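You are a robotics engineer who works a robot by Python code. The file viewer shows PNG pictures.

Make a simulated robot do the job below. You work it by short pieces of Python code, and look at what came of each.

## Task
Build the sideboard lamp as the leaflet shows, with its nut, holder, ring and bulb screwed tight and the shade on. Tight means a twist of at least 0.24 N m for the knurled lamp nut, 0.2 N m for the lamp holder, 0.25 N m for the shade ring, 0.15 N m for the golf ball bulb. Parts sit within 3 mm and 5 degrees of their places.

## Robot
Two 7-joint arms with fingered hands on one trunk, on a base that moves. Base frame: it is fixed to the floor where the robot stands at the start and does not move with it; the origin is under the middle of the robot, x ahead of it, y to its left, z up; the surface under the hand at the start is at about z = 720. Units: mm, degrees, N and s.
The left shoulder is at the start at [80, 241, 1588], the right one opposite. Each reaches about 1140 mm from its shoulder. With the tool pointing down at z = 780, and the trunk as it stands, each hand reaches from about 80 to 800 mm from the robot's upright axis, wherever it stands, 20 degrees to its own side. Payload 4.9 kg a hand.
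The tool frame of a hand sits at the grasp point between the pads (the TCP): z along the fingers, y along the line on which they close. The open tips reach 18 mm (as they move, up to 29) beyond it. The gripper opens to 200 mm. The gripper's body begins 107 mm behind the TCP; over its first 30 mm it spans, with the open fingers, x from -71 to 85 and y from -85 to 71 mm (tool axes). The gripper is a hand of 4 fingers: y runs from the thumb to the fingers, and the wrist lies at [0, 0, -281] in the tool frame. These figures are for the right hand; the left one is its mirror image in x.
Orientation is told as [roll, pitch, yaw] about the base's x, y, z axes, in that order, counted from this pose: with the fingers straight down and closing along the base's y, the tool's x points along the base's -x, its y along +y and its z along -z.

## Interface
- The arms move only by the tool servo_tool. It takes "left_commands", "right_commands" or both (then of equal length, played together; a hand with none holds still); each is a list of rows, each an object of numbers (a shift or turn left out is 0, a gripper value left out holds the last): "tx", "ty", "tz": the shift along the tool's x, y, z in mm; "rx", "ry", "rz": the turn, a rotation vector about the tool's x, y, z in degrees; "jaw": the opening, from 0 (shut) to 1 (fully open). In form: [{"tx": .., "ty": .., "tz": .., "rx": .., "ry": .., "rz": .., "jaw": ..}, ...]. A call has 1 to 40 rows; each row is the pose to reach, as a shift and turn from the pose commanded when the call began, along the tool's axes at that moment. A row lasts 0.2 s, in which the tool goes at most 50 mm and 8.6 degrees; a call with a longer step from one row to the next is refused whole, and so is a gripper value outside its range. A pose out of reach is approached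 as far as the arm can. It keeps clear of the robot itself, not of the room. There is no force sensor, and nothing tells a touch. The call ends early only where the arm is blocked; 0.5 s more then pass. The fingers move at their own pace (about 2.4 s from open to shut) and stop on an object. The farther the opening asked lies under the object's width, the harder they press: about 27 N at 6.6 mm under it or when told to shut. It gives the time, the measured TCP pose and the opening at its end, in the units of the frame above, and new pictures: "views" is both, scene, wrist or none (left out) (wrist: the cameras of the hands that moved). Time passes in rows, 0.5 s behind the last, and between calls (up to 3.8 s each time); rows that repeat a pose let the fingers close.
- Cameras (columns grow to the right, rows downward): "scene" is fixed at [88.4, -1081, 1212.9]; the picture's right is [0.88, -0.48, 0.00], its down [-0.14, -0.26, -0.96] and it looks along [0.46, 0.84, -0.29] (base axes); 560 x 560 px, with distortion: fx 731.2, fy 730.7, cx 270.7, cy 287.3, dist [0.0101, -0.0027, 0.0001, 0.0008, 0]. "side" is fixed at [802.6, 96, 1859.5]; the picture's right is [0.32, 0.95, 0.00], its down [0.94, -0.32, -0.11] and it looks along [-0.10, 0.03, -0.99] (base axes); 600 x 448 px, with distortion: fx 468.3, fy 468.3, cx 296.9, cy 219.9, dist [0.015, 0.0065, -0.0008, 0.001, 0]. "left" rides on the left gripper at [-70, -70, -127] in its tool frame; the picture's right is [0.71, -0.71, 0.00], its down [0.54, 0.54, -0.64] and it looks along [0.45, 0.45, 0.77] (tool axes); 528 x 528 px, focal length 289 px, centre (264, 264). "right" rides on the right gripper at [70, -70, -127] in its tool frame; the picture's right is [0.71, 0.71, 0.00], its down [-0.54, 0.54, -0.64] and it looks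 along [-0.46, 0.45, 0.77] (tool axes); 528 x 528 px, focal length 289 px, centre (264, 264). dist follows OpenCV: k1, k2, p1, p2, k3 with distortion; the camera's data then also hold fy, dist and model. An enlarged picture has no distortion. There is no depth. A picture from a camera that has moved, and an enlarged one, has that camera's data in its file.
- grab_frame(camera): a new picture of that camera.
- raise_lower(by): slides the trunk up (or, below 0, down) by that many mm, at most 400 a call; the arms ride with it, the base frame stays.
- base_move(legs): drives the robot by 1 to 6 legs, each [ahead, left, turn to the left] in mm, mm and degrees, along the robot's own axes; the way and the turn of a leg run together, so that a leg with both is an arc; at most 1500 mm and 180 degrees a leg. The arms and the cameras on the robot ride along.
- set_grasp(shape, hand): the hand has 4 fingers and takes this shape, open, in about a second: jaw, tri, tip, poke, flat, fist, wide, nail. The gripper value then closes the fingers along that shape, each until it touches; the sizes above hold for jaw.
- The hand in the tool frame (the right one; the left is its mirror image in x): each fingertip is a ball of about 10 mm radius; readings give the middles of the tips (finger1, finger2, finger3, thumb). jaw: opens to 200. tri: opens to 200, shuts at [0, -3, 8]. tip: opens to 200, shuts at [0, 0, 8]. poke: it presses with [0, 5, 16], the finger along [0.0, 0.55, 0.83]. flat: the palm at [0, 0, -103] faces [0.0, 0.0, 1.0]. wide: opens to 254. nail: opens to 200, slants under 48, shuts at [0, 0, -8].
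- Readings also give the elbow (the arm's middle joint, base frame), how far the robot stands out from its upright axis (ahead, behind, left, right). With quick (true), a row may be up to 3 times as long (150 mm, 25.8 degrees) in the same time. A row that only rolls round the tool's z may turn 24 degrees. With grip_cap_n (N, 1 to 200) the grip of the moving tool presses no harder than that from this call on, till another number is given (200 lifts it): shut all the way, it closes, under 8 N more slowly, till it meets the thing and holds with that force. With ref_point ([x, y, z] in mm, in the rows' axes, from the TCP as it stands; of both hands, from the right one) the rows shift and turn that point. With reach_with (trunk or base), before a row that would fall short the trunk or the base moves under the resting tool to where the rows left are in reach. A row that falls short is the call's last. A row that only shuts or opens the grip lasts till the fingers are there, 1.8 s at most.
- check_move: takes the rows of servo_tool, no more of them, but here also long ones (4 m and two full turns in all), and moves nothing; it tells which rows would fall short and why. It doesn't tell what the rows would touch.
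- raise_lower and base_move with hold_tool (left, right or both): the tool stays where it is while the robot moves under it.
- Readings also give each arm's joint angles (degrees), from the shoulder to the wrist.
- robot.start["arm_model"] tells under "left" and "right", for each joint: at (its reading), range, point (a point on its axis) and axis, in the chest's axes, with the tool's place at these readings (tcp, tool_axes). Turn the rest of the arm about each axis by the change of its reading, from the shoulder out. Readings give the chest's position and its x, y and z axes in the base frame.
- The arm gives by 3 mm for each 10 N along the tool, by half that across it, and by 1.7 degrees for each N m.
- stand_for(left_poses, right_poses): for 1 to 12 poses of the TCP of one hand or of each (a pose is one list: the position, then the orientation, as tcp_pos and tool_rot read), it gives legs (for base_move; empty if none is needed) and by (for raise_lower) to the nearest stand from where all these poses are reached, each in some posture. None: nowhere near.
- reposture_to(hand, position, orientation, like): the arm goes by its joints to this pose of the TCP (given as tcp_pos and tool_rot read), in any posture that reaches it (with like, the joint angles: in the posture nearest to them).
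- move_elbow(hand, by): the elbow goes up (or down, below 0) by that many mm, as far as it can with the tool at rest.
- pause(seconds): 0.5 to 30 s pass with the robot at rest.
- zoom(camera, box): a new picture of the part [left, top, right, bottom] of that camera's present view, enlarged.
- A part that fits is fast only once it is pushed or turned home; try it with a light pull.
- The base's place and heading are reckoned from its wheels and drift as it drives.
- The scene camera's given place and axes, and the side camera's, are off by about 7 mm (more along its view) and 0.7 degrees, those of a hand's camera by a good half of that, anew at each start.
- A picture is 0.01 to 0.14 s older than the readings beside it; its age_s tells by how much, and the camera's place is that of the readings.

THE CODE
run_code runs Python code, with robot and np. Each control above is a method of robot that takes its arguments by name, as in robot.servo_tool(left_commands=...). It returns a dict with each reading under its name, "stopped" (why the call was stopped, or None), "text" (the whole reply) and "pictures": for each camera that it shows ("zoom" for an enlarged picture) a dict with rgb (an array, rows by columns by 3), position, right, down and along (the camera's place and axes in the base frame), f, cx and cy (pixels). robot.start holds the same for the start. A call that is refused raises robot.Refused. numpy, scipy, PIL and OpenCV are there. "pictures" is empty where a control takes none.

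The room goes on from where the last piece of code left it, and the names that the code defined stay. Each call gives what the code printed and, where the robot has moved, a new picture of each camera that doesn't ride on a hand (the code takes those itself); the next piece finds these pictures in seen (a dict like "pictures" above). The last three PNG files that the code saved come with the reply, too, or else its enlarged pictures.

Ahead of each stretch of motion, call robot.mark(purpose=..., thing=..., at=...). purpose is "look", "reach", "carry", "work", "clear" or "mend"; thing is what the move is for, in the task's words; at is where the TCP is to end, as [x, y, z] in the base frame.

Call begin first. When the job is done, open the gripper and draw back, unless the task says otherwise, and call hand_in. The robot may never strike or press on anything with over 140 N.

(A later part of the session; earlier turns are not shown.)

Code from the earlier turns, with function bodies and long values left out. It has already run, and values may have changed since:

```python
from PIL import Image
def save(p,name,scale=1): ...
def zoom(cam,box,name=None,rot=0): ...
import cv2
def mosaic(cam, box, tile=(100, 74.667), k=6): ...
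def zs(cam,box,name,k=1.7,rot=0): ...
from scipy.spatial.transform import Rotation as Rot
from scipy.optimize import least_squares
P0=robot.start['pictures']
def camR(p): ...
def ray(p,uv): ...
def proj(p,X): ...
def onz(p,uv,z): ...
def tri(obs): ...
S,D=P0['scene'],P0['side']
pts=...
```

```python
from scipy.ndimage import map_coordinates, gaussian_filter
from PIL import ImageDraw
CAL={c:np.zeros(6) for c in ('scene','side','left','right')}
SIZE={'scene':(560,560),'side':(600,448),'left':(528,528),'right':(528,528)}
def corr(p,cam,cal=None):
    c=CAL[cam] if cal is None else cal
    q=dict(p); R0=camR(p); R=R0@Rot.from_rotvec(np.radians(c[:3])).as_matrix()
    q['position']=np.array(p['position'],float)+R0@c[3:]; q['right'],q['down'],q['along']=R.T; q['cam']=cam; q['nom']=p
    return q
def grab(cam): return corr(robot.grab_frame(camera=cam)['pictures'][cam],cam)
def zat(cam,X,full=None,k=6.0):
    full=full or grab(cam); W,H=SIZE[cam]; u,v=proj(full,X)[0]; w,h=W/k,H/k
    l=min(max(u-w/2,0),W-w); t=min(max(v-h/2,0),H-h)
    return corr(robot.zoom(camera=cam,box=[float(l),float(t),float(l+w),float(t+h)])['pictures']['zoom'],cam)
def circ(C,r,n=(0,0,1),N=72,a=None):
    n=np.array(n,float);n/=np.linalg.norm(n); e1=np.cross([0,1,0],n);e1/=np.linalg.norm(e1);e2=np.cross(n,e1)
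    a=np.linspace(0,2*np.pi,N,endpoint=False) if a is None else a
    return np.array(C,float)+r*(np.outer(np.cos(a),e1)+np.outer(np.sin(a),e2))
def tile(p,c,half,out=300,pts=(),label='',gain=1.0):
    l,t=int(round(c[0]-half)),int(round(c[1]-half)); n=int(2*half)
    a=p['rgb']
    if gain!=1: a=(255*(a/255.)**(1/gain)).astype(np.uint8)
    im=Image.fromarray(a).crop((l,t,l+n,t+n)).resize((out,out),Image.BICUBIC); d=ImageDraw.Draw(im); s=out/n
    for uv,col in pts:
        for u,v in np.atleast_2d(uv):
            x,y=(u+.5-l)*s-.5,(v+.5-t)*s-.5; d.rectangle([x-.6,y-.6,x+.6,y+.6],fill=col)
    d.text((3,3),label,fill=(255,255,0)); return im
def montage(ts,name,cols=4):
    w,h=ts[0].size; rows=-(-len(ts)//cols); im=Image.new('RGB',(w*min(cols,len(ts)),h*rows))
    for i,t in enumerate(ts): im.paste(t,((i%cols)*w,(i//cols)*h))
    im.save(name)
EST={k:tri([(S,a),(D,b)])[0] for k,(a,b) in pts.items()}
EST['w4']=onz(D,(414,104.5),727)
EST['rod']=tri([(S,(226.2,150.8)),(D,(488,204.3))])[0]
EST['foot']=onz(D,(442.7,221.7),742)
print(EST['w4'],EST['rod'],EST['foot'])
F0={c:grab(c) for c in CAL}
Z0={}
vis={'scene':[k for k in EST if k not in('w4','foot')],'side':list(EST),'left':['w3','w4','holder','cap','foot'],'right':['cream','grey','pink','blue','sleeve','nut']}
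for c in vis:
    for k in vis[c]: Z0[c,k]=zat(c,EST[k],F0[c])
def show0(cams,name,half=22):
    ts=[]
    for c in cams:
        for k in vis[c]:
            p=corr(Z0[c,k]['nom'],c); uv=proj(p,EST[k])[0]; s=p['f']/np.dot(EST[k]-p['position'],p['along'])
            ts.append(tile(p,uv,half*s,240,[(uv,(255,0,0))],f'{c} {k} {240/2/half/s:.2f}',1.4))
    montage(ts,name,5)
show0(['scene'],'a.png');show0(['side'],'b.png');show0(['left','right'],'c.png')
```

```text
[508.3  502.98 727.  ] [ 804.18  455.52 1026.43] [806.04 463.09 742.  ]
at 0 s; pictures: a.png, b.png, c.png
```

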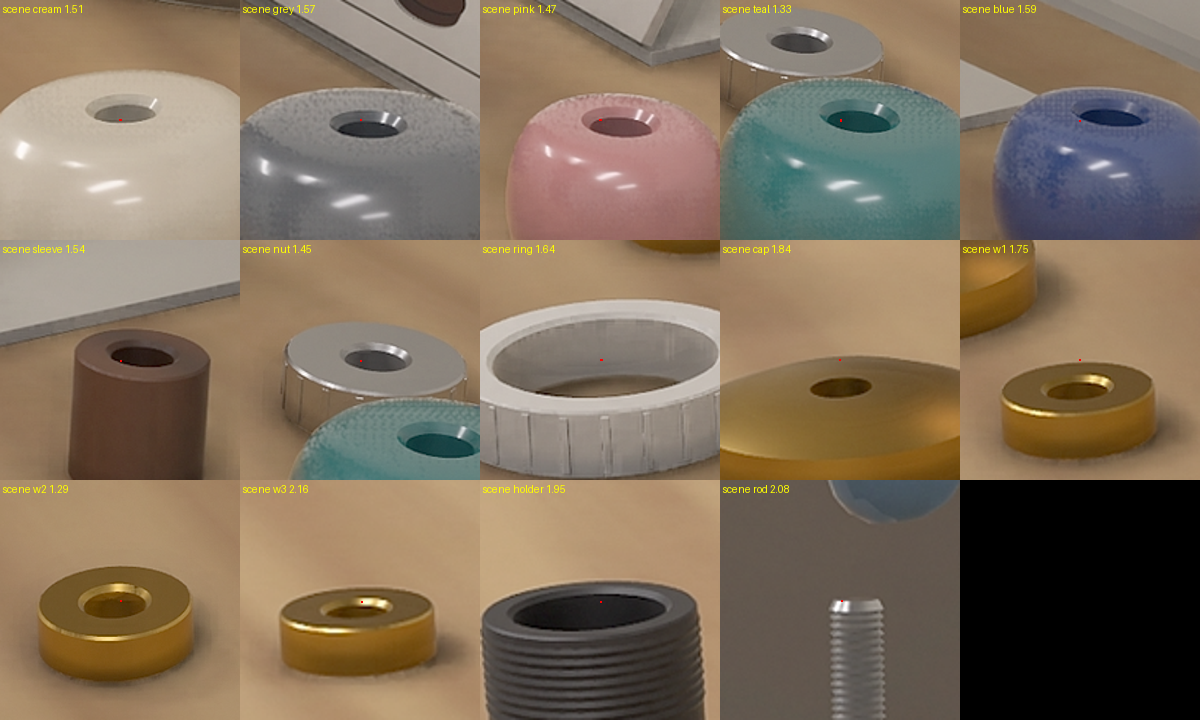

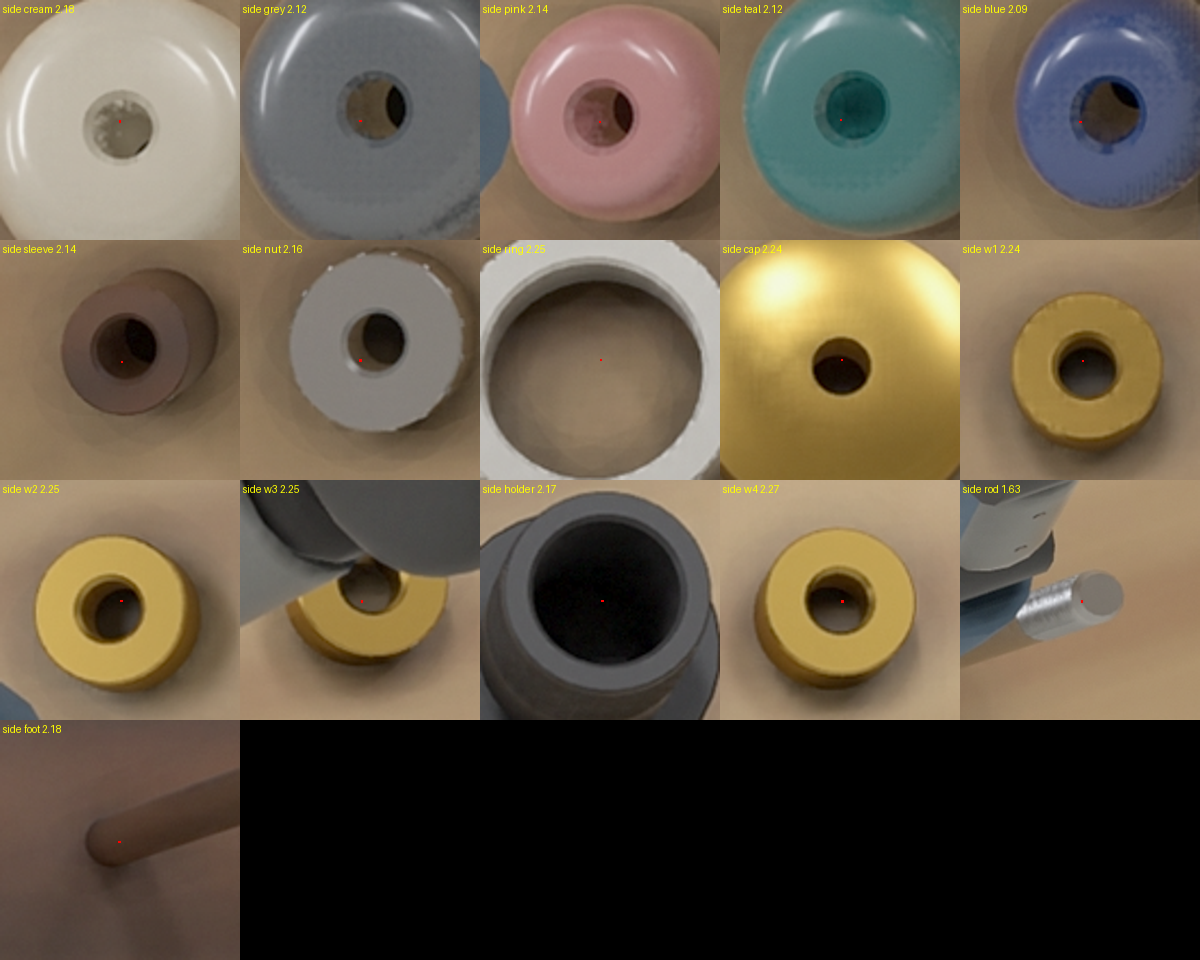

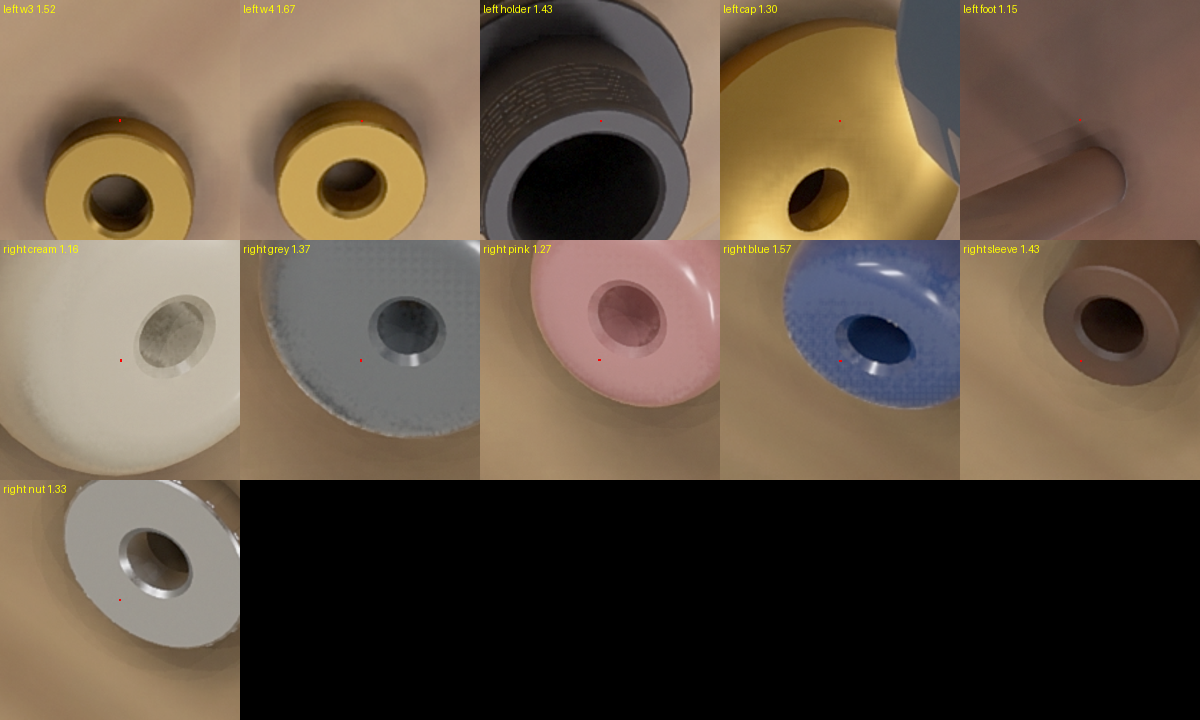

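```python
def untile(c,half,out,xy):
    l,t=int(round(c[0]-half)),int(round(c[1]-half)); n=int(2*half); s=out/n
    return np.array([(xy[0]+.5)/s-.5+l,(xy[1]+.5)/s-.5+t])
pick={'scene':dict(cream=(122.5,109),grey=(128.5,124),pink=(141,122),teal=(139.5,116.5),blue=(149,114),sleeve=(143.5,113),nut=(136,117.5),ring=(123,116),cap=(120.5,147.5),w1=(118,146),w2=(115,121),w3=(117,127),holder=(109,129),rod=(136.5,119.5)),
'side':dict(cream=(120,127),grey=(135,109),pink=(122,117),teal=(132,109),blue=(147,114),sleeve=(124,107.5),nut=(135.5,102.5),ring=(114,127),cap=(121.5,126),w1=(127.5,126),w2=(109.5,128.5),w3=(132,102.5),holder=(127.5,111),w4=(120.5,120.5),rod=(142,114.5),foot=(111,121)),
'left':dict(w3=(118.5,206),w4=(112,188),holder=(106,197),cap=(98.5,199.5),foot=(138,177)),
'right':dict(cream=(175,96),grey=(167,91.5),pink=(147,78),blue=(155.5,104),sleeve=(150.5,87),nut=(156,83))}
OBS=[] # (cam, nominal picture data, name, uv, sigma px, stand)
def slim(p): return {k:v for k,v in p.items() if k not in('rgb','nom')}
for c in pick:
    for k,xy in pick[c].items():
        p=Z0[c,k]; uv=proj(p,EST[k])[0]; s=p['f']/np.dot(EST[k]-p['position'],p['along'])
        OBS.append((c,slim(p['nom']),k,untile(uv,22*s,240,xy),0.7,0))
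EST0={k:v.copy() for k,v in EST.items()}
def bundle(verbose=True):
    names=sorted({o[2] for o in OBS}); cams=list(CAL)
    def unpack(x):
        return {c:x[6*i:6*i+6] for i,c in enumerate(cams)},{n:x[24+3*i:27+3*i] for i,n in enumerate(names)}
    def res(x):
        cal,X=unpack(x); r=[]
        for c,p,k,uv,s,st in OBS: r+=list((proj(corr(p,c,cal[c]),X[k])[0]-uv)/s)
        for c in cams:
            f=1 if c in('scene','side') else .55
            r+=list(cal[c][:3]/(.5*f))+list(cal[c][3:]/(np.array([4,4,7])*f))
        r+=[(X['w1'][2]-X[w][2])/.1 for w in('w2','w3','w4')]+list((X['rod'][:2]-X['foot'][:2])/.3)
        return np.array(r)
    x0=np.r_[np.concatenate([CAL[c] for c in cams]),np.concatenate([EST[n] for n in names])]
    s=least_squares(res,x0,loss='soft_l1',f_scale=2); cal,X=unpack(s.x)
    sd=np.sqrt(np.diag(np.linalg.inv(s.jac.T@s.jac))); sc,sX=unpack(sd)
    CAL.update(cal); EST.update(X)
    if verbose:
        for c in cams: print(c,cal[c],sc[c])
        for n in names: print(n,X[n],sX[n])
        r=res(s.x)[:2*len(OBS)].reshape(-1,2); print('rms',r.std(),[(o[0],o[2],q.round(1)) for o,q in zip(OBS,r) if np.abs(q).max()>1.5])
bundle()
```

```text
scene [ 0.05 -0.33  0.24 -2.28  2.62  5.99] [0.04 0.13 0.1  2.94 2.33 5.35]
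side [  0.29  -0.09   0.33   0.38  -2.49 -10.18] [0.09 0.12 0.13 2.58 2.14 3.64]
left [ 0.23  0.26 -0.13 -0.15 -1.21 -1.48] [0.19 0.23 0.14 1.98 1.93 2.21]
right [ 0.08 -0.02 -0.1  -0.14  0.19 -1.07] [0.17 0.15 0.13 1.71 1.76 2.37]
blue [ 976.87 -202.57  745.03] [2.25 2.32 2.96]
cap [515.48 275.86 728.53] [2.16 2.41 2.79]
cream [537.17 -41.35 757.43] [1.9  1.96 2.7 ]
foot [800.29 465.13 742.51] [2.35 2.81 3.18]
grey [ 757.57 -107.33  757.43] [1.84 2.03 2.79]
holder [486.52 424.48 779.47] [2.36 2.73 2.62]
nut [ 845.35 -277.78  725.97] [1.99 2.36 2.93]
pink [ 767.19 -210.97  745.22] [1.86 2.17 2.84]
ring [473.51 102.95 727.97] [2.07 2.08 2.77]
rod [ 800.35  465.19 1024.52] [2.32 2.81 2.23]
sleeve [ 853.45 -197.2   739.28] [1.98 2.21 2.9 ]
teal [ 791.15 -351.48  752.18] [1.94 2.49 2.85]
w1 [522.67 188.83 724.53] [2.07 2.21 2.8 ]
w2 [ 440.2  -214.73  724.51] [2.05 2.21 2.8 ]
w3 [622.2  532.99 724.52] [2.39 3.24 2.8 ]
w4 [499.11 509.84 724.52] [2.53 3.17 2.8 ]
rms 0.38715450107202337 []
at 0 s; pictures: none, as the robot has not moved
```

```python
def rect(p,C,rr=35,z0=705,z1=785,s=6,label='',gain=1.4,step=10,over=None):
    C=np.array(C,float); d=C-p['position']; d[2]=0; d/=np.linalg.norm(d); e=np.array([d[1],-d[0],0])
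    W=int(2*rr*s);H=int((z1-z0)*s); xs=(np.arange(W)+.5)/s-rr; zs_=z1-(np.arange(H)+.5)/s
    X=np.array([C[0],C[1],0])+xs[None,:,None]*e+zs_[:,None,None]*np.array([0,0,1.])
    uv=proj(p,X.reshape(-1,3)).reshape(H,W,2).astype(np.float32)
    a=cv2.remap(p['rgb'],uv[...,0],uv[...,1],cv2.INTER_CUBIC); a=(255*(a/255.)**(1/gain)).astype(np.uint8)
    im=Image.fromarray(a); dr=ImageDraw.Draw(im,'RGBA')
    for x in np.arange(-(rr//step)*step,rr+.1,step): dr.line([((x+rr)*s-.5,0),((x+rr)*s-.5,H)],fill=(0,255,255,110 if x==0 else 55))
    for z in np.arange(np.ceil(z0/step)*step,z1+.1,step):
        dr.line([(0,(z1-z)*s-.5),(W,(z1-z)*s-.5)],fill=(0,255,255,55)); dr.text((2,(z1-z)*s-11),f'{z:.0f}',fill=(255,255,0))
    dr.text((W/2+3,2),label,fill=(255,255,0)); return im
Fs=grab('scene')
ts=[rect(zat('scene',EST[k]-[0,0,15],Fs),EST[k],33,700,770,6,k) for k in ('grey','cream','teal','pink','blue','sleeve')]
montage(ts,'a.png',3)
ts=[rect(zat('scene',EST[k],Fs),EST[k],33,700,745,6,k) for k in ('cap','w1','w2','w3','nut','ring')]
montage(ts,'b.png',3)
EST['bulb']=tri([(Fs,(290.5,319.5)),(grab('side'),(232.5,243))])[0]; print(EST['bulb'])
ts=[rect(zat('scene',EST['holder']-[0,0,25],Fs),EST['holder'],33,700,810,6,'holder',2),rect(zat('scene',EST['bulb']-[0,0,15],Fs),EST['bulb'],33,700,810,6,'bulb'),rect(zat('scene',EST['rod']-[0,0,25],Fs),EST['rod'],33,930,1040,6,'rod')]
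montage(ts,'c.png',3)
```

```text
[689.37 -25.46 783.71]
at 0 s; pictures: a.png, b.png, c.png
```

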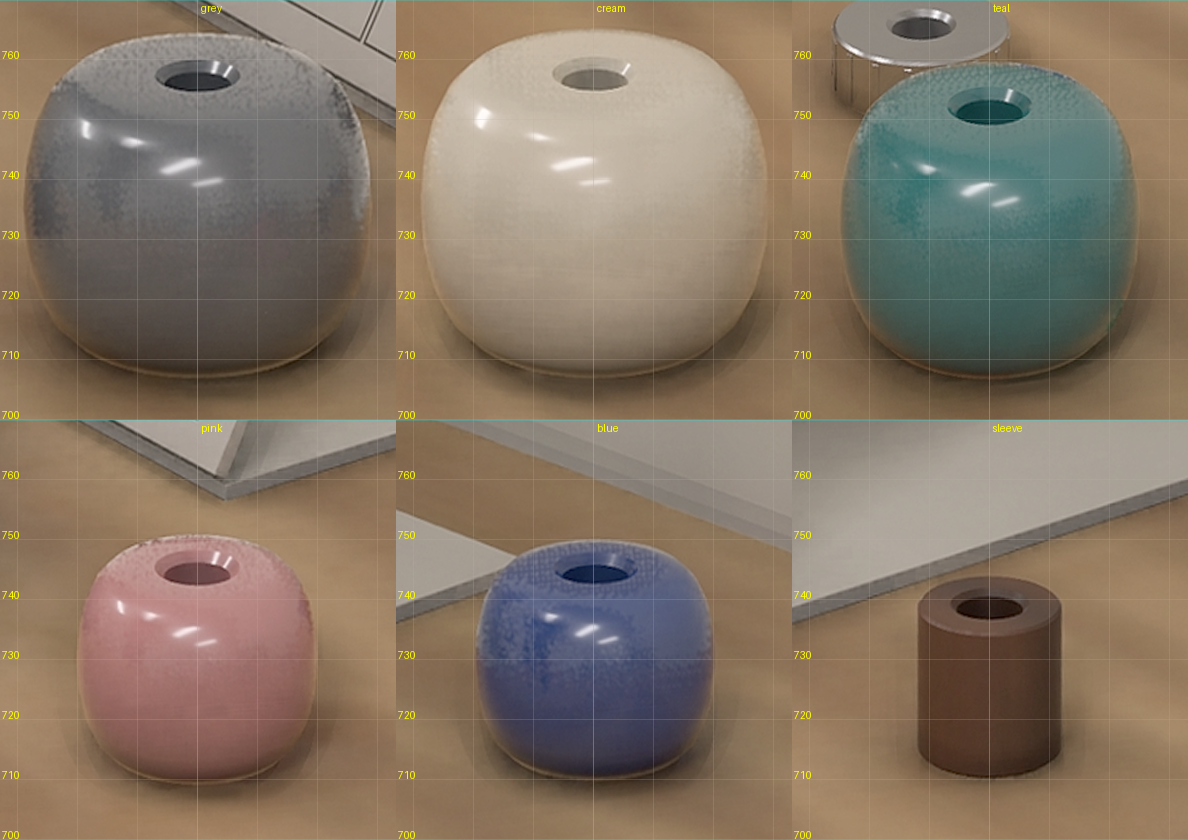

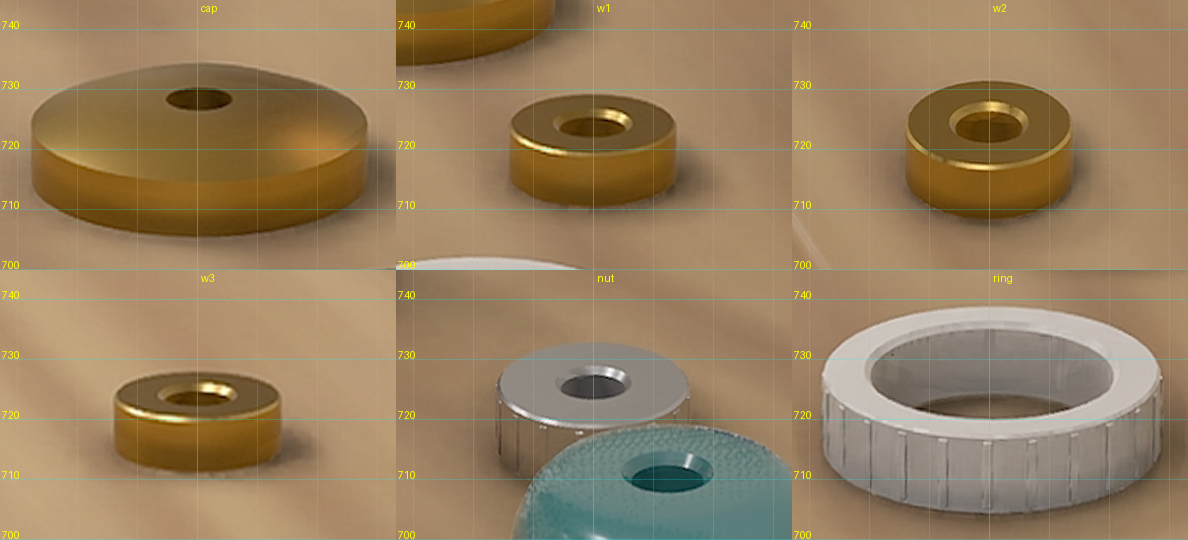

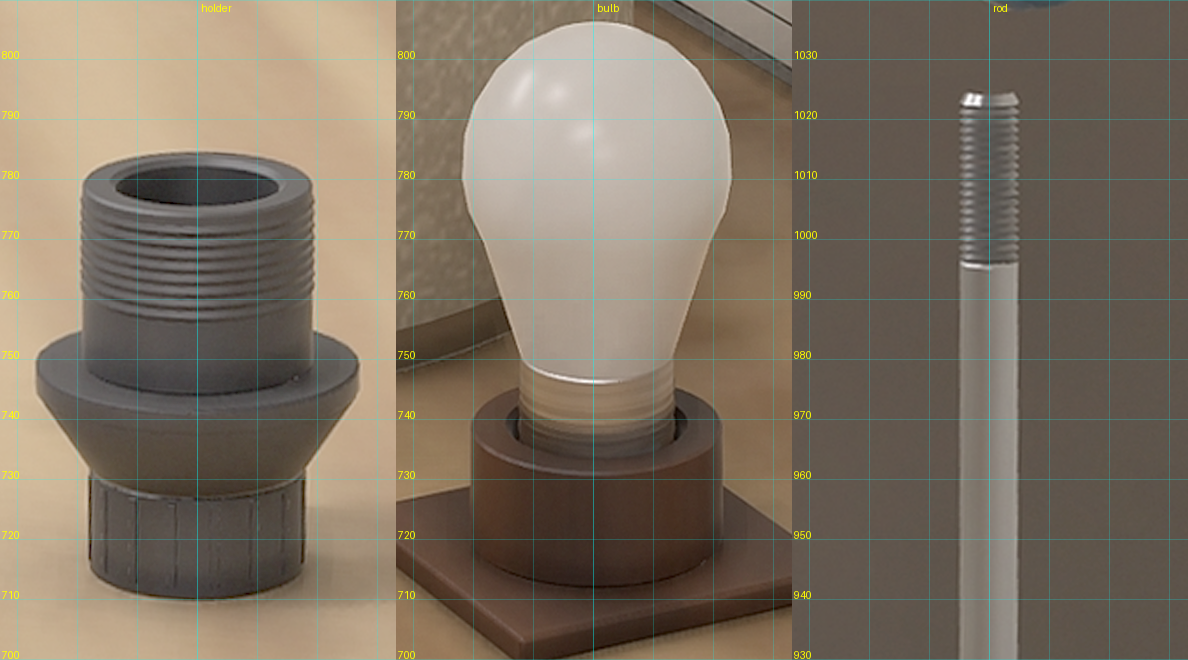

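```python
Fs=grab('scene');Fd=grab('side')
TZ=715.7
print('table',onz(Fs,(40,264),TZ),onz(Fs,(252,533),TZ),onz(Fd,(140,148),TZ),onz(Fd,(440,70),TZ),onz(Fd,(105,447),TZ))
print('leaf top near',tri([(Fs,(471,203)),(Fd,(208.5,408))]),'bottom near',tri([(Fs,(393,358)),(Fd,(211,315))]),'top far',tri([(Fs,(340,173)),(Fd,(426,338))]), 'bottom far',onz(Fd,(377,263),TZ+3))
print('stand corner',onz(Fs,(476,342.5),TZ+2))
def overlay(p,curves,name,k=2,gain=1.2):
    a=(255*(p['rgb']/255.)**(1/gain)).astype(np.uint8)
    im=Image.fromarray(a).resize((int(a.shape[1]*k),int(a.shape[0]*k)),Image.BICUBIC); d=ImageDraw.Draw(im)
    for X,col in curves:
        for u,v in proj(p,X):
            x,y=(u+.5)*k-.5,(v+.5)*k-.5; d.rectangle([x-.6,y-.6,x+.6,y+.6],fill=col)
    if name: im.save(name)
    return im
def zbox(cam,box): return corr(robot.zoom(camera=cam,box=[float(b) for b in box])['pictures']['zoom'],cam)
c=tri([(Fs,(243,262.5)),(Fd,(311,214))]);print('shade',c); EST['shade']=c[0]
Zs=zbox('scene',[180,230,305,355]);Zd=zbox('side',[240,160,380,265])
cur=[(circ(EST['shade'],100),'red'),(circ([*EST['shade'][:2],TZ],100),'cyan')]
overlay(Zs,cur,'a.png',1.6);overlay(Zd,cur,'b.png',1.6)
Zp=zbox('scene',[280,350,420,490]); overlay(Zp,[],'c.png',1.6)
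```

```text
table [431.09 843.11 715.7 ] [ 396.75 -453.28  715.7 ] [ 378.18 -178.68  715.7 ] [433.52 607.49 715.7 ] [1039.35 -463.54  715.7 ]
leaf top near (array([ 982.04, -138.46,  980.6 ]), [0.6, 0.6]) bottom near (array([ 831.3 , -135.46,  722.28]), [0.7, 0.7]) top far (array([992.51, 281.93, 981.24]), [0.9, 0.9]) bottom far [843.55 286.75 718.7 ]
stand corner [1018.5  -140.63  717.7 ]
shade (array([691.24, 165.09, 842.75]), [1.0, 1.0])
at 0 s; pictures: a.png, b.png, c.png
```

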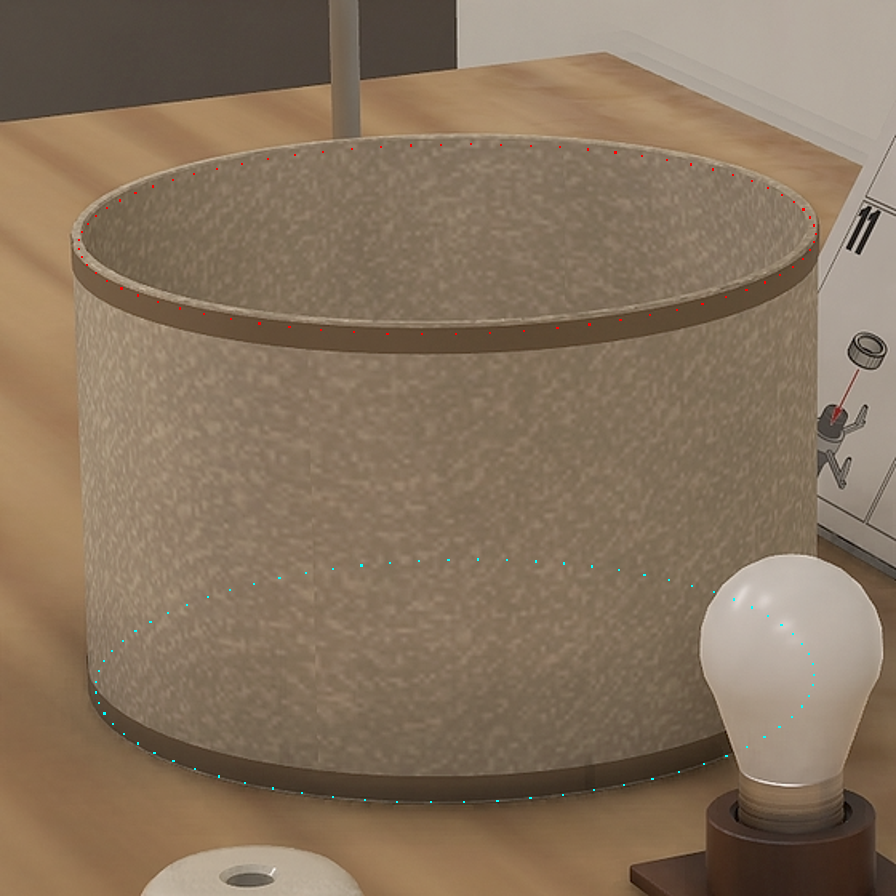

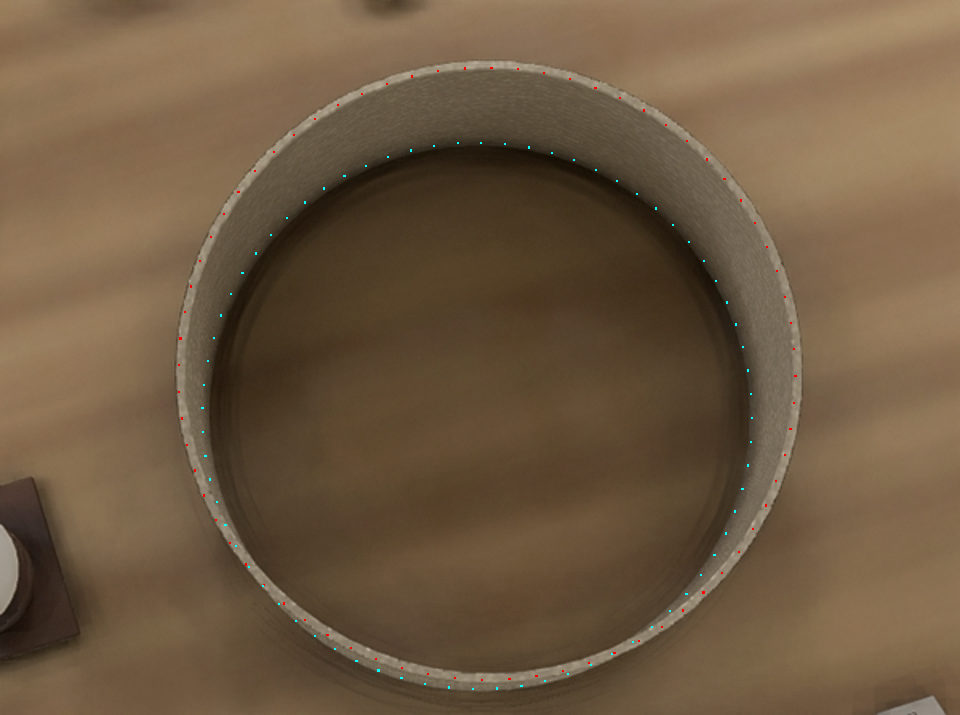

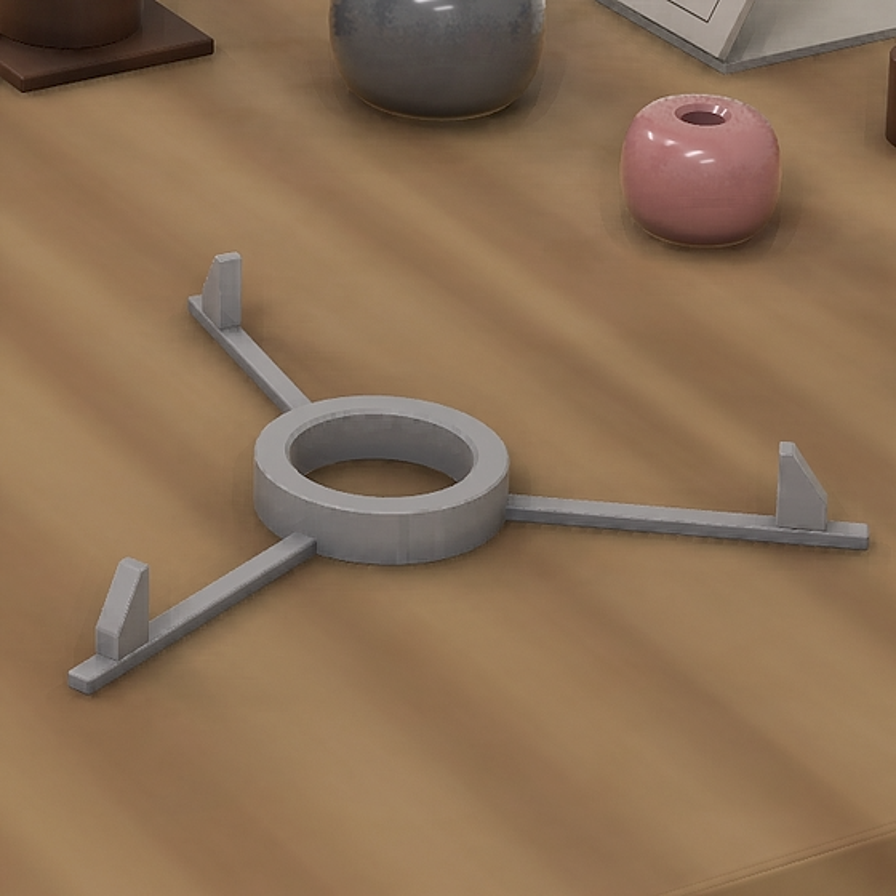

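```python
EST['shade']=np.array([691,165.3,845.5])
EST['spider']=onz(Zp,(382/1.6,447/1.6),TZ+14); print(EST['spider'])
for uv in ((868,536),(80,680),(193,299)): 
    X=onz(Zp,(uv[0]/1.6,uv[1]/1.6),TZ+4); d=X-EST['spider']; print(X,np.hypot(*d[:2]),np.degrees(np.arctan2(d[1],d[0])))
def P(k,z,yaw=0): return [float(EST[k][0]),float(EST[k][1]),float(z),0,0,yaw]
rp=[P(k,735) for k in('grey','cream','teal','blue','nut','w2','spider')]+[P('rod',1080),P('rod',930)]
lp=[P(k,735) for k in('cap','w1','w3','w4','holder','ring')]+[P('rod',1080),P('rod',930)]
for a in (dict(left_poses=lp),dict(right_poses=rp),dict(left_poses=lp,right_poses=rp),dict(left_poses=lp+[P('rod',1150)],right_poses=rp+[P('rod',1200)])):
    r=robot.stand_for(**a); print(r['text'])
```

```text
[ 614.79 -297.3   729.7 ]
[ 694.83 -366.74  719.7 ] 105.9655520727305 -40.94551961174493
[ 514.9  -337.37  719.7 ] 107.63532222502188 -158.1423580579056
[ 628.51 -194.47  719.7 ] 103.73564820774708 82.40254050783982
legs: [[150.0, 0.0, 0.0]]
by: -100.0
legs: [[300.0, 150.0, 0.0], [0.0, 0.0, 15.0]]
by: -200.0
legs: [[300.0, 150.0, 0.0], [0.0, 0.0, 15.0]]
by: -200.0
legs: [[300.0, 150.0, 0.0], [0.0, 0.0, 15.0]]
by: -200.0
at 0 s; pictures: scene, side
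```

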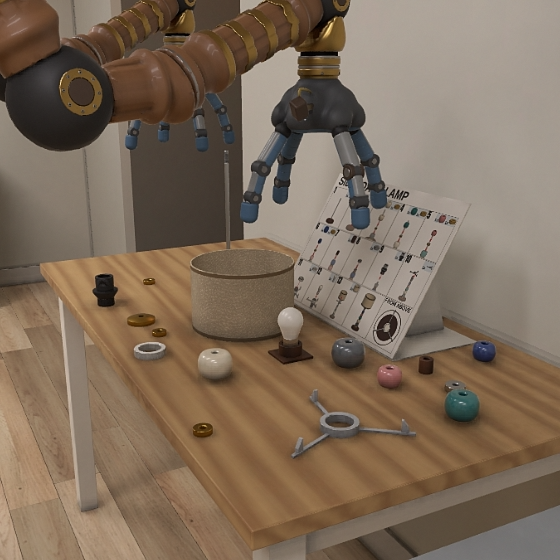

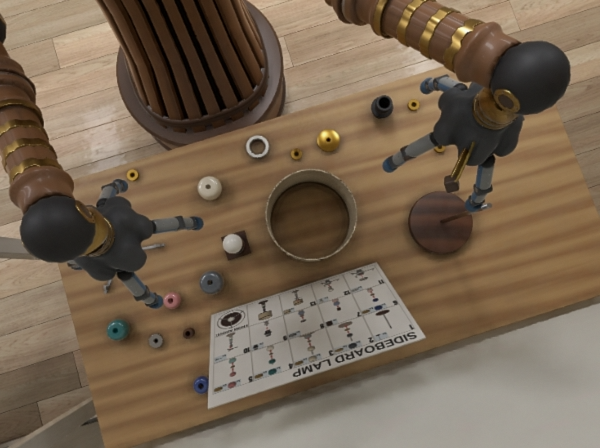

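```python
def axis_dist(p,uv,c=(3.6,-2.2)):
    o,d=ray(p,uv); t=-np.dot(o[:2]-c,d[:2])/np.dot(d[:2],d[:2]); X=o+t*d; return np.hypot(*(X[:2]-c)).round(),X[2].round()
for uv in ((101,2),(115,35),(131,70),(243,2),(258,35),(267,60),(117,80),(285,90)): print(uv,axis_dist(Fd,uv))
zs('side',[80,0,320,179],'a.png',1.6)
AM=robot.start['arm_model']
def fk(h,q,allp=False):
    m=AM[h]; R=np.eye(3); t=np.zeros(3); ps=[];ax=[]
    for a0,qq,pt,a in zip(m['at'],q,m['point'],m['axis']):
        pt=np.array(pt);a=np.array(a)/np.linalg.norm(a)
        ps.append(R@pt+t);ax.append(R@a)
        Ri=Rot.from_rotvec(a*np.radians(qq-a0)).as_matrix(); t=t+R@(pt-Ri@pt); R=R@Ri
    T=np.array(m['tool_axes']).T
    return (R@np.array(m['tcp'])+t,R@T)+((np.array(ps),np.array(ax)) if allp else ())
R_DOWN=np.diag([-1.,1,-1])
def rpy2R(r): return Rot.from_euler('xyz',r,degrees=True).as_matrix()@R_DOWN
def R2rpy(R): return Rot.from_matrix(R@R_DOWN).as_euler('xyz',degrees=True)
def ik(h,pos,R,stand,q0=None):
    x0,y0,hd,by=stand; C=Rot.from_euler('z',hd,degrees=True).as_matrix(); pc=C.T@(np.array(pos)-np.array([x0+4,y0+3,1583+by])); Rc=C.T@R
    m=AM[h]; rg=np.array(m['range']); q0=np.clip(np.array(m['at'] if q0 is None else q0),rg[:,0]+.5,rg[:,1]-.5)
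    def res(q):
        p,Rr=fk(h,q); return np.r_[p-pc,300*Rot.from_matrix(Rr@Rc.T).as_rotvec(),.01*(q-q0)[:6]]
    s=least_squares(res,q0,bounds=(rg[:,0],rg[:,1])); return s.x,np.linalg.norm(s.fun[:6])
for st in ((150,100,10,-150),(150,130,15,-150),(170,130,15,-100)):
    print(st)
    for h,ps in (('right',rp+[P('rod',1180)]),('left',lp+[P('rod',1250)])):
        for p in ps:
            q,e=ik(h,p[:3],rpy2R([0,0,45 if h=='right' else -45]),st); print(' ',h,np.round(p[:3]),q.round(),round(e,1))
```

```text
(101, 2) (np.float64(143.0), np.float64(815.0))
(115, 35) (np.float64(164.0), np.float64(691.0))
(131, 70) (np.float64(190.0), np.float64(524.0))
(243, 2) (np.float64(201.0), np.float64(611.0))
(258, 35) (np.float64(227.0), np.float64(430.0))
(267, 60) (np.float64(244.0), np.float64(256.0))
(117, 80) (np.float64(241.0), np.float64(554.0))
(285, 90) (np.float64(301.0), np.float64(13.0))
(150, 100, 10, -150)
  right [ 758. -107.  735.] [  25.    4.  -18.   95.    1.  -99. -132.] 0.0
  right [537. -41. 735.] [  14.  -24.  -13.  120.   -5.  -97. -127.] 0.0
  right [ 791. -351.  735.] [  41.   15.   -9.   81.    2.  -96. -157.] 0.0
  right [ 977. -203.  735.] [  24.   39.  -19.   45.   12.  -82. -136.] 0.0
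  right [ 845. -278.  735.] [  35.   19.  -14.   76.    4.  -95. -147.] 0.0
  right [ 440. -215.  735.] [  30.  -35.    4.  127.    2.  -92. -158.] 0.0
  right [ 615. -297.  735.] [  37.   -9.    0.  108.   -0. -100. -162.] 0.0
  right [ 800.  465. 1080.] [ -27.   60.  -25.   57.   23. -112.  -76.] 0.0
  right [800. 465. 930.] [-28.  54. -26.  46.  21. -97. -78.] 0.0
  right [ 800.  465. 1180.] [ -20.   70.  -41.   58.   43. -115.  -67.] 0.0
  left [515. 276. 735.] [-18. -15.  -4. 114.  -1. -99.  57.] 0.0
  left [523. 189. 735.] [ -25.  -11.  -10.  110.   -2. -100.   69.] 0.0
  left [622. 533. 735.] [ -4.   2.  17.  97.  -1. -99.  22.] 0.0
  left [499. 510. 735.] [ -0. -14.  13. 113.   3. -99.  23.] 0.0
  left [487. 424. 735.] [ -5. -19.   6. 117.   2. -98.  35.] 0.0
  left [474. 103. 735.] [ -32.  -10.  -16.  109.   -3. -100.   82.] 0.0
  left [ 800.  465. 1080.] [ -41.   57.   65.   97.  -57. -115.   -7.] 0.0
  left [800. 465. 930.] [ -27.   32.   38.   90.  -21. -115.   18.] 0.0
  left [ 800.  465. 1250.] [ -41.   79.   66.   97.  -81. -115.  -16.] 0.0
(150, 130, 15, -150)
  right [ 758. -107.  735.] [  30.    2.  -12.   98.    0. -100. -138.] 0.0
  right [537. -41. 735.] [  18.  -27.   -8.  122.   -4.  -96. -132.] 0.0
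  right [ 791. -351.  735.] [  47.   15.   -4.   81.    1.  -96. -162.] 0.0
  right [ 977. -203.  735.] [  33.   36.  -16.   50.    9.  -85. -140.] 0.0
  right [ 845. -278.  735.] [  41.   18.   -9.   77.    3.  -95. -152.] 0.0
  right [ 440. -215.  735.] [  37.  -34.   10.  126.    5.  -92. -165.] 0.0
  right [ 615. -297.  735.] [  42.   -8.    6.  108.    1. -100. -168.] 0.0
  right [ 800.  465. 1080.] [ -12.   57.  -39.   70.   36. -115.  -68.] 0.0
  right [800. 465. 930.] [ -18.   46.  -28.   61.   21. -103.  -77.] 0.0
  right [ 800.  465. 1180.] [  -5.   70.  -53.   70.   56. -115.  -58.] 0.0
  left [515. 276. 735.] [ -23.  -11.   -8.  111.   -1. -100.   60.] 0.0
  left [523. 189. 735.] [ -30.   -6.  -13.  106.   -1. -100.   72.] 0.0
  left [622. 533. 735.] [ -9.   3.  13.  96.  -1. -99.  26.] 0.0
  left [499. 510. 735.] [  -5.  -13.    9.  112.    2. -100.   27.] 0.0
  left [487. 424. 735.] [-11. -17.   2. 115.   1. -99.  39.] 0.0
  left [474. 103. 735.] [ -36.   -5.  -19.  105.   -1. -100.   85.] 0.0
  left [ 800.  465. 1080.] [ -47.   57.   63.   94.  -56. -115.   -1.] 0.0
  left [800. 465. 930.] [ -27.   31.   28.   87.  -16. -115.   26.] 0.0
  left [ 800.  465. 1250.] [ -48.   79.   65.   93.  -79. -115.  -11.] 0.0
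(170, 130, 15, -100)
  right [ 758. -107.  735.] [  30.   -1.  -11.   94.   -0.  -93. -139.] 0.0
  right [537. -41. 735.] [  18.  -29.   -7.  117.   -3.  -88. -132.] 0.0
  right [ 791. -351.  735.] [  47.   13.   -3.   77.    1.  -90. -164.] 0.0
  right [ 977. -203.  735.] [  33.   34.  -17.   45.    9.  -79. -141.] 0.0
  right [ 845. -278.  735.] [  42.   16.   -9.   73.    2.  -89. -153.] 0.0
  right [ 440. -215.  735.] [  36.  -36.   11.  120.    6.  -84. -166.] 0.0
  right [ 615. -297.  735.] [  42.  -10.    7.  103.    1.  -93. -169.] 0.0
  right [ 800.  465. 1080.] [ -17.   49.  -29.   72.   24. -115.  -72.] 0.0
  right [800. 465. 930.] [-18.  43. -29.  60.  20. -99. -76.] 0.0
  right [ 800.  465. 1180.] [  -6.   64.  -51.   74.   50. -115.  -58.] 0.0
  left [515. 276. 735.] [-22. -14.  -9. 106.  -2. -92.  60.] 0.0
  left [523. 189. 735.] [-29.  -9. -14. 101.  -2. -93.  73.] 0.0
  left [622. 533. 735.] [ -8.   1.  12.  92.  -0. -93.  26.] 0.0
  left [499. 510. 735.] [ -4. -15.   8. 107.   2. -92.  26.] 0.0
  left [487. 424. 735.] [-10. -19.   1. 110.   1. -91.  38.] 0.0
  left [474. 103. 735.] [-36.  -7. -20. 100.  -2. -93.  86.] 0.0
  left [ 800.  465. 1080.] [ -48.   50.   63.   96.  -49. -115.    1.] 0.0
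  left [800. 465. 930.] [ -16.   25.   12.   87.   -5. -112.   33.] 0.0
  left [ 800.  465. 1250.] [ -50.   73.   67.   98.  -75. -115.  -12.] 0.0
at 0 s; pictures: a.png
```

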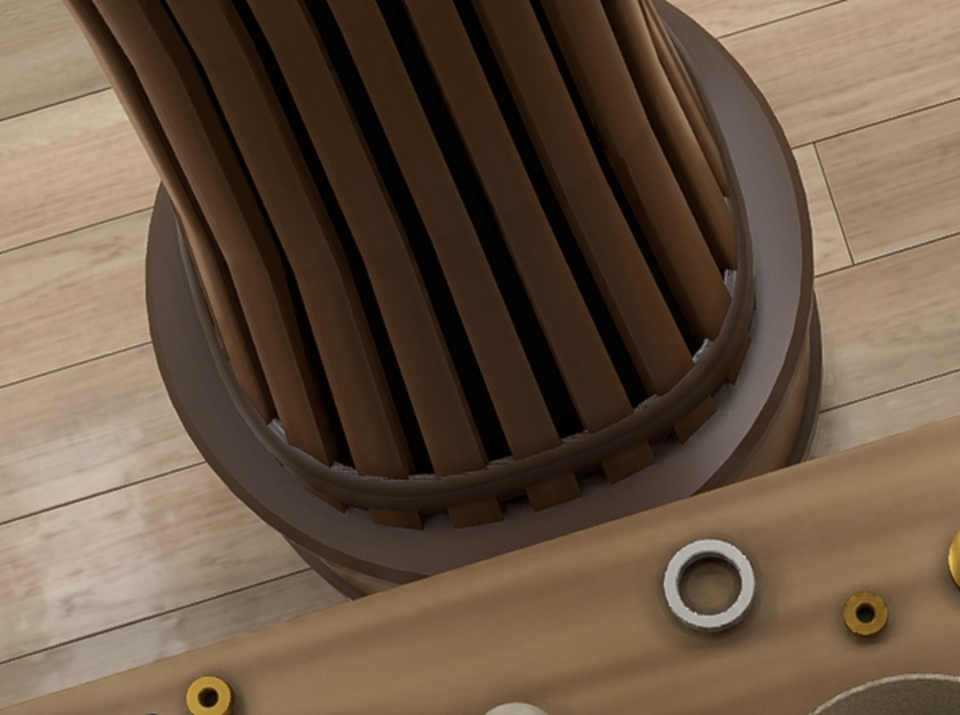

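```python
print(onz(Fd,(80,177.5),TZ),onz(Fd,(320,104.5),TZ))
ST=robot.start
def pose(h,st=None):
    st=st or ST; return np.array(st[h+'_tcp_pos'],float),rpy2R(st[h+'_tool_rot'])
def tips(h,st=None):
    st=st or ST; p,R=pose(h,st); return p+np.array(st[h+'_fingertips'])@R.T
def sph(p,C,r,N=36):
    n=np.array(C)-p['position']; return circ(C,r,n,N)
ts=[]
for h in('right','left'):
    for i,T in enumerate(tips(h)):
        p=zat('scene',T,Fs); s=p['f']/np.dot(T-p['position'],p['along']); ts.append(tile(p,proj(p,T-[0,0,-8])[0],30*s,300,[(proj(p,sph(p,T,10)),'red')],f'{h}{i}'))
montage(ts,'a.png',4)
ts=[]
for h in('right','left'):
    F=grab(h)
    for i,T in enumerate(tips(h)):
        p=zat(h,T,F,3); s=p['f']/np.dot(T-p['position'],p['along']); ts.append(tile(p,proj(p,T)[0],30*s,300,[(proj(p,sph(p,T,10)),'red')],f'{h}{i}'))
montage(ts,'b.png',4)
```

```text
[ 401.98 -342.3   715.7 ] [418.84 287.77 715.7 ]
at 0 s; pictures: a.png, b.png
```

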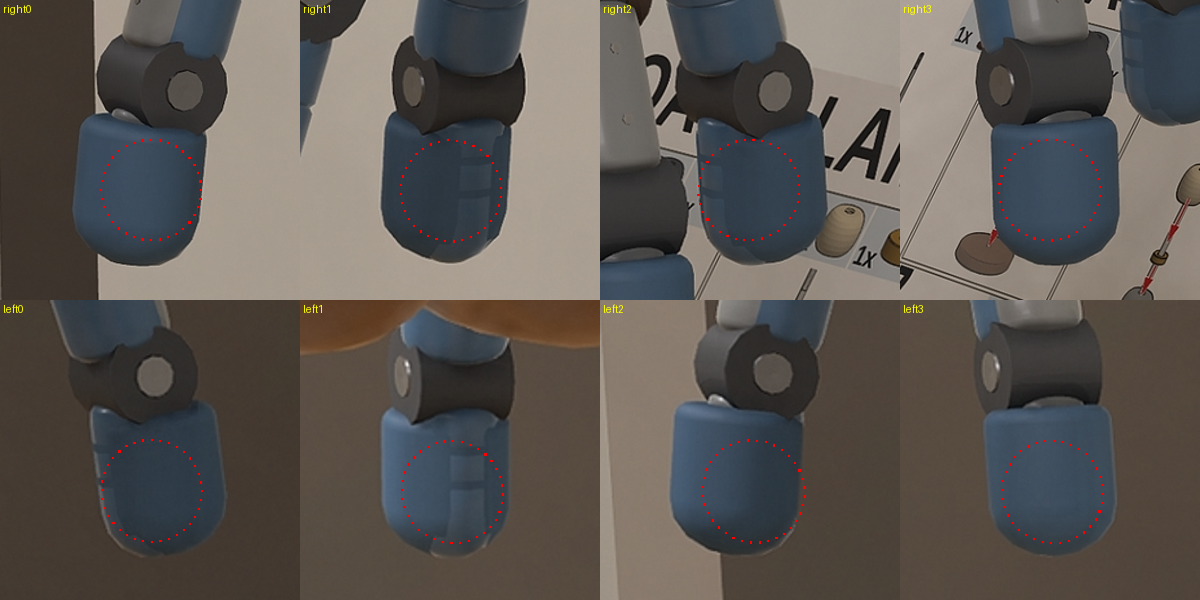

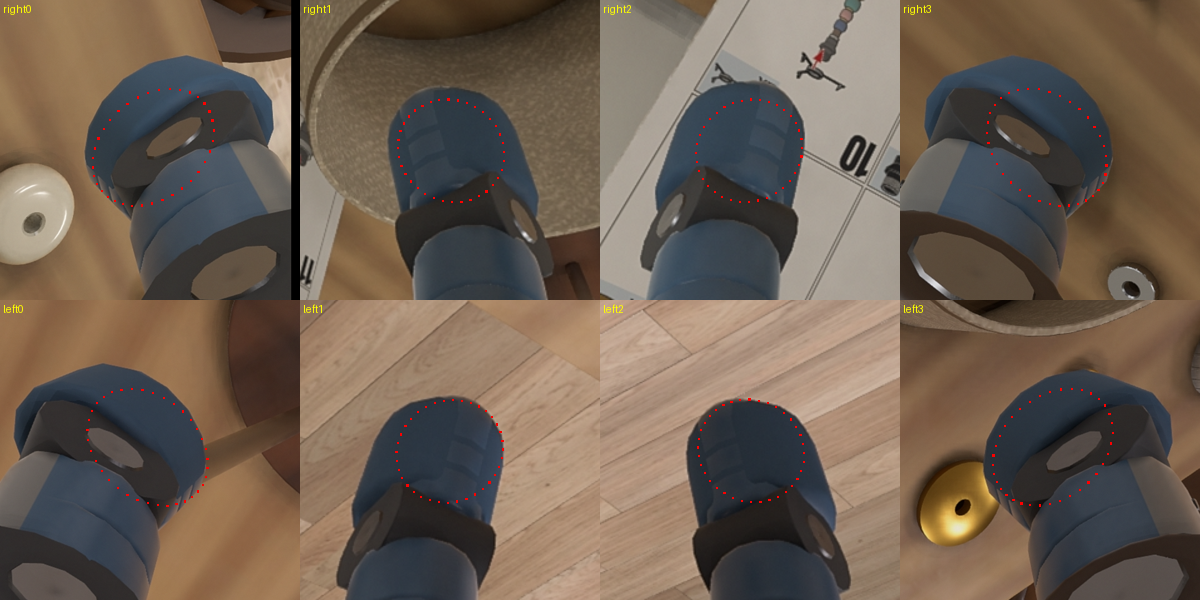

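```python
HANDS=('left','right')
CMD={h:pose(h) for h in HANDS}; JAW={h:1.0 for h in HANDS}; LOG=[]
def Ry(yaw): return rpy2R([0,0,yaw])
def yawof(R): return R2rpy(R)[2]
def plan(h,wps,v=45,w=8.0,blend=40,acc=2.0,start=None,n=None):
    """wps: list of dict(p=,yaw=|R=,jaw=,v=,blend=); smooth rows of absolute poses"""
    p0,R0=CMD[h] if start is None else start[:2]; j0=JAW[h] if start is None else start[2]
    Ps=[np.array(p0,float)];Rs=[R0];Js=[j0];Vs=[v];Bs=[0]
    for q in wps:
        Ps.append(np.array(q.get('p',Ps[-1]),float)); Rs.append(q['R'] if 'R' in q else Ry(q['yaw']) if 'yaw' in q else Rs[-1])
        Js.append(q.get('jaw',Js[-1])); Vs.append(q.get('v',v)); Bs.append(q.get('blend',blend))
    m=len(Ps)-1; L=[np.linalg.norm(Ps[i+1]-Ps[i]) for i in range(m)]
    U=np.linspace(0,m,m*200+1); PP=[];RR=[];JJ=[];VV=[]
    rv=[Rot.from_matrix(Rs[i+1]@Rs[i].T).as_rotvec() for i in range(m)]
    for u in U:
        i=min(int(u),m-1);f=u-i; p=Ps[i]+f*(Ps[i+1]-Ps[i])
        for c in (i,i+1):
            if 0<c<m and Bs[c]>0 and L[c-1]>1e-6 and L[c]>1e-6:
                a=min(Bs[c]/L[c-1],.5); b=min(Bs[c]/L[c],.5)
                if c-a<=u<=c+b:
                    t=.5*(u-(c-a))/a if u<c else .5+.5*(u-c)/b
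                    A=Ps[c]+a*(Ps[c-1]-Ps[c]);B=Ps[c]+b*(Ps[c+1]-Ps[c]); p=(1-t)**2*A+2*t*(1-t)*Ps[c]+t*t*B
        PP.append(p);RR.append((i,f));JJ.append(Js[i]+f*(Js[i+1]-Js[i]));VV.append(Vs[i+1])
    PP=np.array(PP);JJ=np.array(JJ)
    dp=np.linalg.norm(np.diff(PP,axis=0),axis=1); da=np.array([np.degrees(np.linalg.norm(rv[min(k//200,m-1)]))/200 for k in range(len(dp))])
    dt=np.maximum(np.maximum(dp/np.array(VV[1:]),da/w),np.abs(np.diff(JJ))/0.08)+1e-9
    T=np.r_[0,np.cumsum(dt)]; tot=T[-1]; a=min(acc,tot); N=int(np.ceil(tot+a-1e-6)) ; N=max(N,n or 1,1)
    tt=np.arange(1,N+1)/N*(tot+a)
    s=np.where(tt<a,tt**2/(2*a),np.where(tt>tot,tot-(tot+a-tt)**2/(2*a),tt-a/2)) if a>1e-6 else tt
    out=[]
    for x in s:
        u=np.interp(x,T,U); i=min(int(u),m-1); f=u-i
        out.append((np.array([np.interp(u,U,PP[:,k]) for k in range(3)]),Rot.from_rotvec(rv[i]*f).as_matrix()@Rs[i],float(np.interp(u,U,JJ))))
    return out
def torows(h,tr):
    p0,R0=CMD[h]; rows=[]
    for p,R,j in tr:
        t=R0.T@(p-p0); r=np.degrees(Rot.from_matrix(R0.T@R).as_rotvec())
        rows.append(dict(tx=float(t[0]),ty=float(t[1]),tz=float(t[2]),rx=float(r[0]),ry=float(r[1]),rz=float(r[2]),jaw=float(np.clip(j,0,1))))
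    return rows
def hold(h,n): return [(CMD[h][0],CMD[h][1],JAW[h])]*n
def pad(trs):
    n=max(len(t) for t in trs.values()); return {h:list(t)+[t[-1]]*(n-len(t)) for h,t in trs.items()}
def report(hs=HANDS):
    for h in hs:
        p,R=pose(h); d=p-CMD[h][0]; a=np.degrees(Rot.from_matrix(R@CMD[h][1].T).as_rotvec())
        print(h,p,ST[h+'_tool_rot'],'err',d,a,'w',ST[h+'_grip_width'],'q',ST[h+'_joint angles'])
def check(**trs):
    trs=pad(trs); r=robot.check_move(**{h+'_commands':torows(h,t) for h,t in trs.items()}); print({h:len(t) for h,t in trs.items()},r['text']); return r
def go(cap=None,quiet=False,**trs):
    global ST
    trs=pad(trs); n=len(next(iter(trs.values())))
    for a in range(0,n,40):
        kw={h+'_commands':torows(h,t[a:a+40]) for h,t in trs.items()}
        if cap: kw['grip_cap_n']=cap
        r=robot.servo_tool(**kw); ST=r
        for h,t in trs.items():
            e=t[a:a+40][-1]; CMD[h]=(e[0],e[1]); JAW[h]=e[2]
        LOG.append((dict(CMD),{k:v for k,v in r.items() if k!='pictures'}))
        if r['stopped']: print('STOPPED',r['stopped'],r['text']); break
    if not quiet: print('t',r['time_s'],'rows',n,'chest',r.get('chest position')); report(trs.keys())
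    return r
def at(k,z): return np.array([EST[k][0],EST[k][1],z],float)
def mark(purpose,thing,p): robot.mark(purpose=purpose,thing=thing,at=[round(float(x),1) for x in p])
tl=plan('left',[dict(p=at('cap',890),yaw=-70,jaw=.42)]); tr=plan('right',[dict(p=at('grey',890),yaw=-88,jaw=.43)])
r=check(left=tl,right=tr)
```

```text
{'left': 14, 'right': 14} every row is in reach
left fingertips at the last pose, as now bent (base frame): [[553.0, 172.0, 884.0], [619.0, 313.0, 884.0], [478.0, 379.0, 884.0], [412.0, 238.0, 884.0]]
right fingertips at the last pose, as now bent (base frame): [[754.0, 0.0, 882.0], [867.0, -105.0, 882.0], [762.0, -217.0, 882.0], [648.0, -112.0, 882.0]]
at 0 s; pictures: scene, side
```

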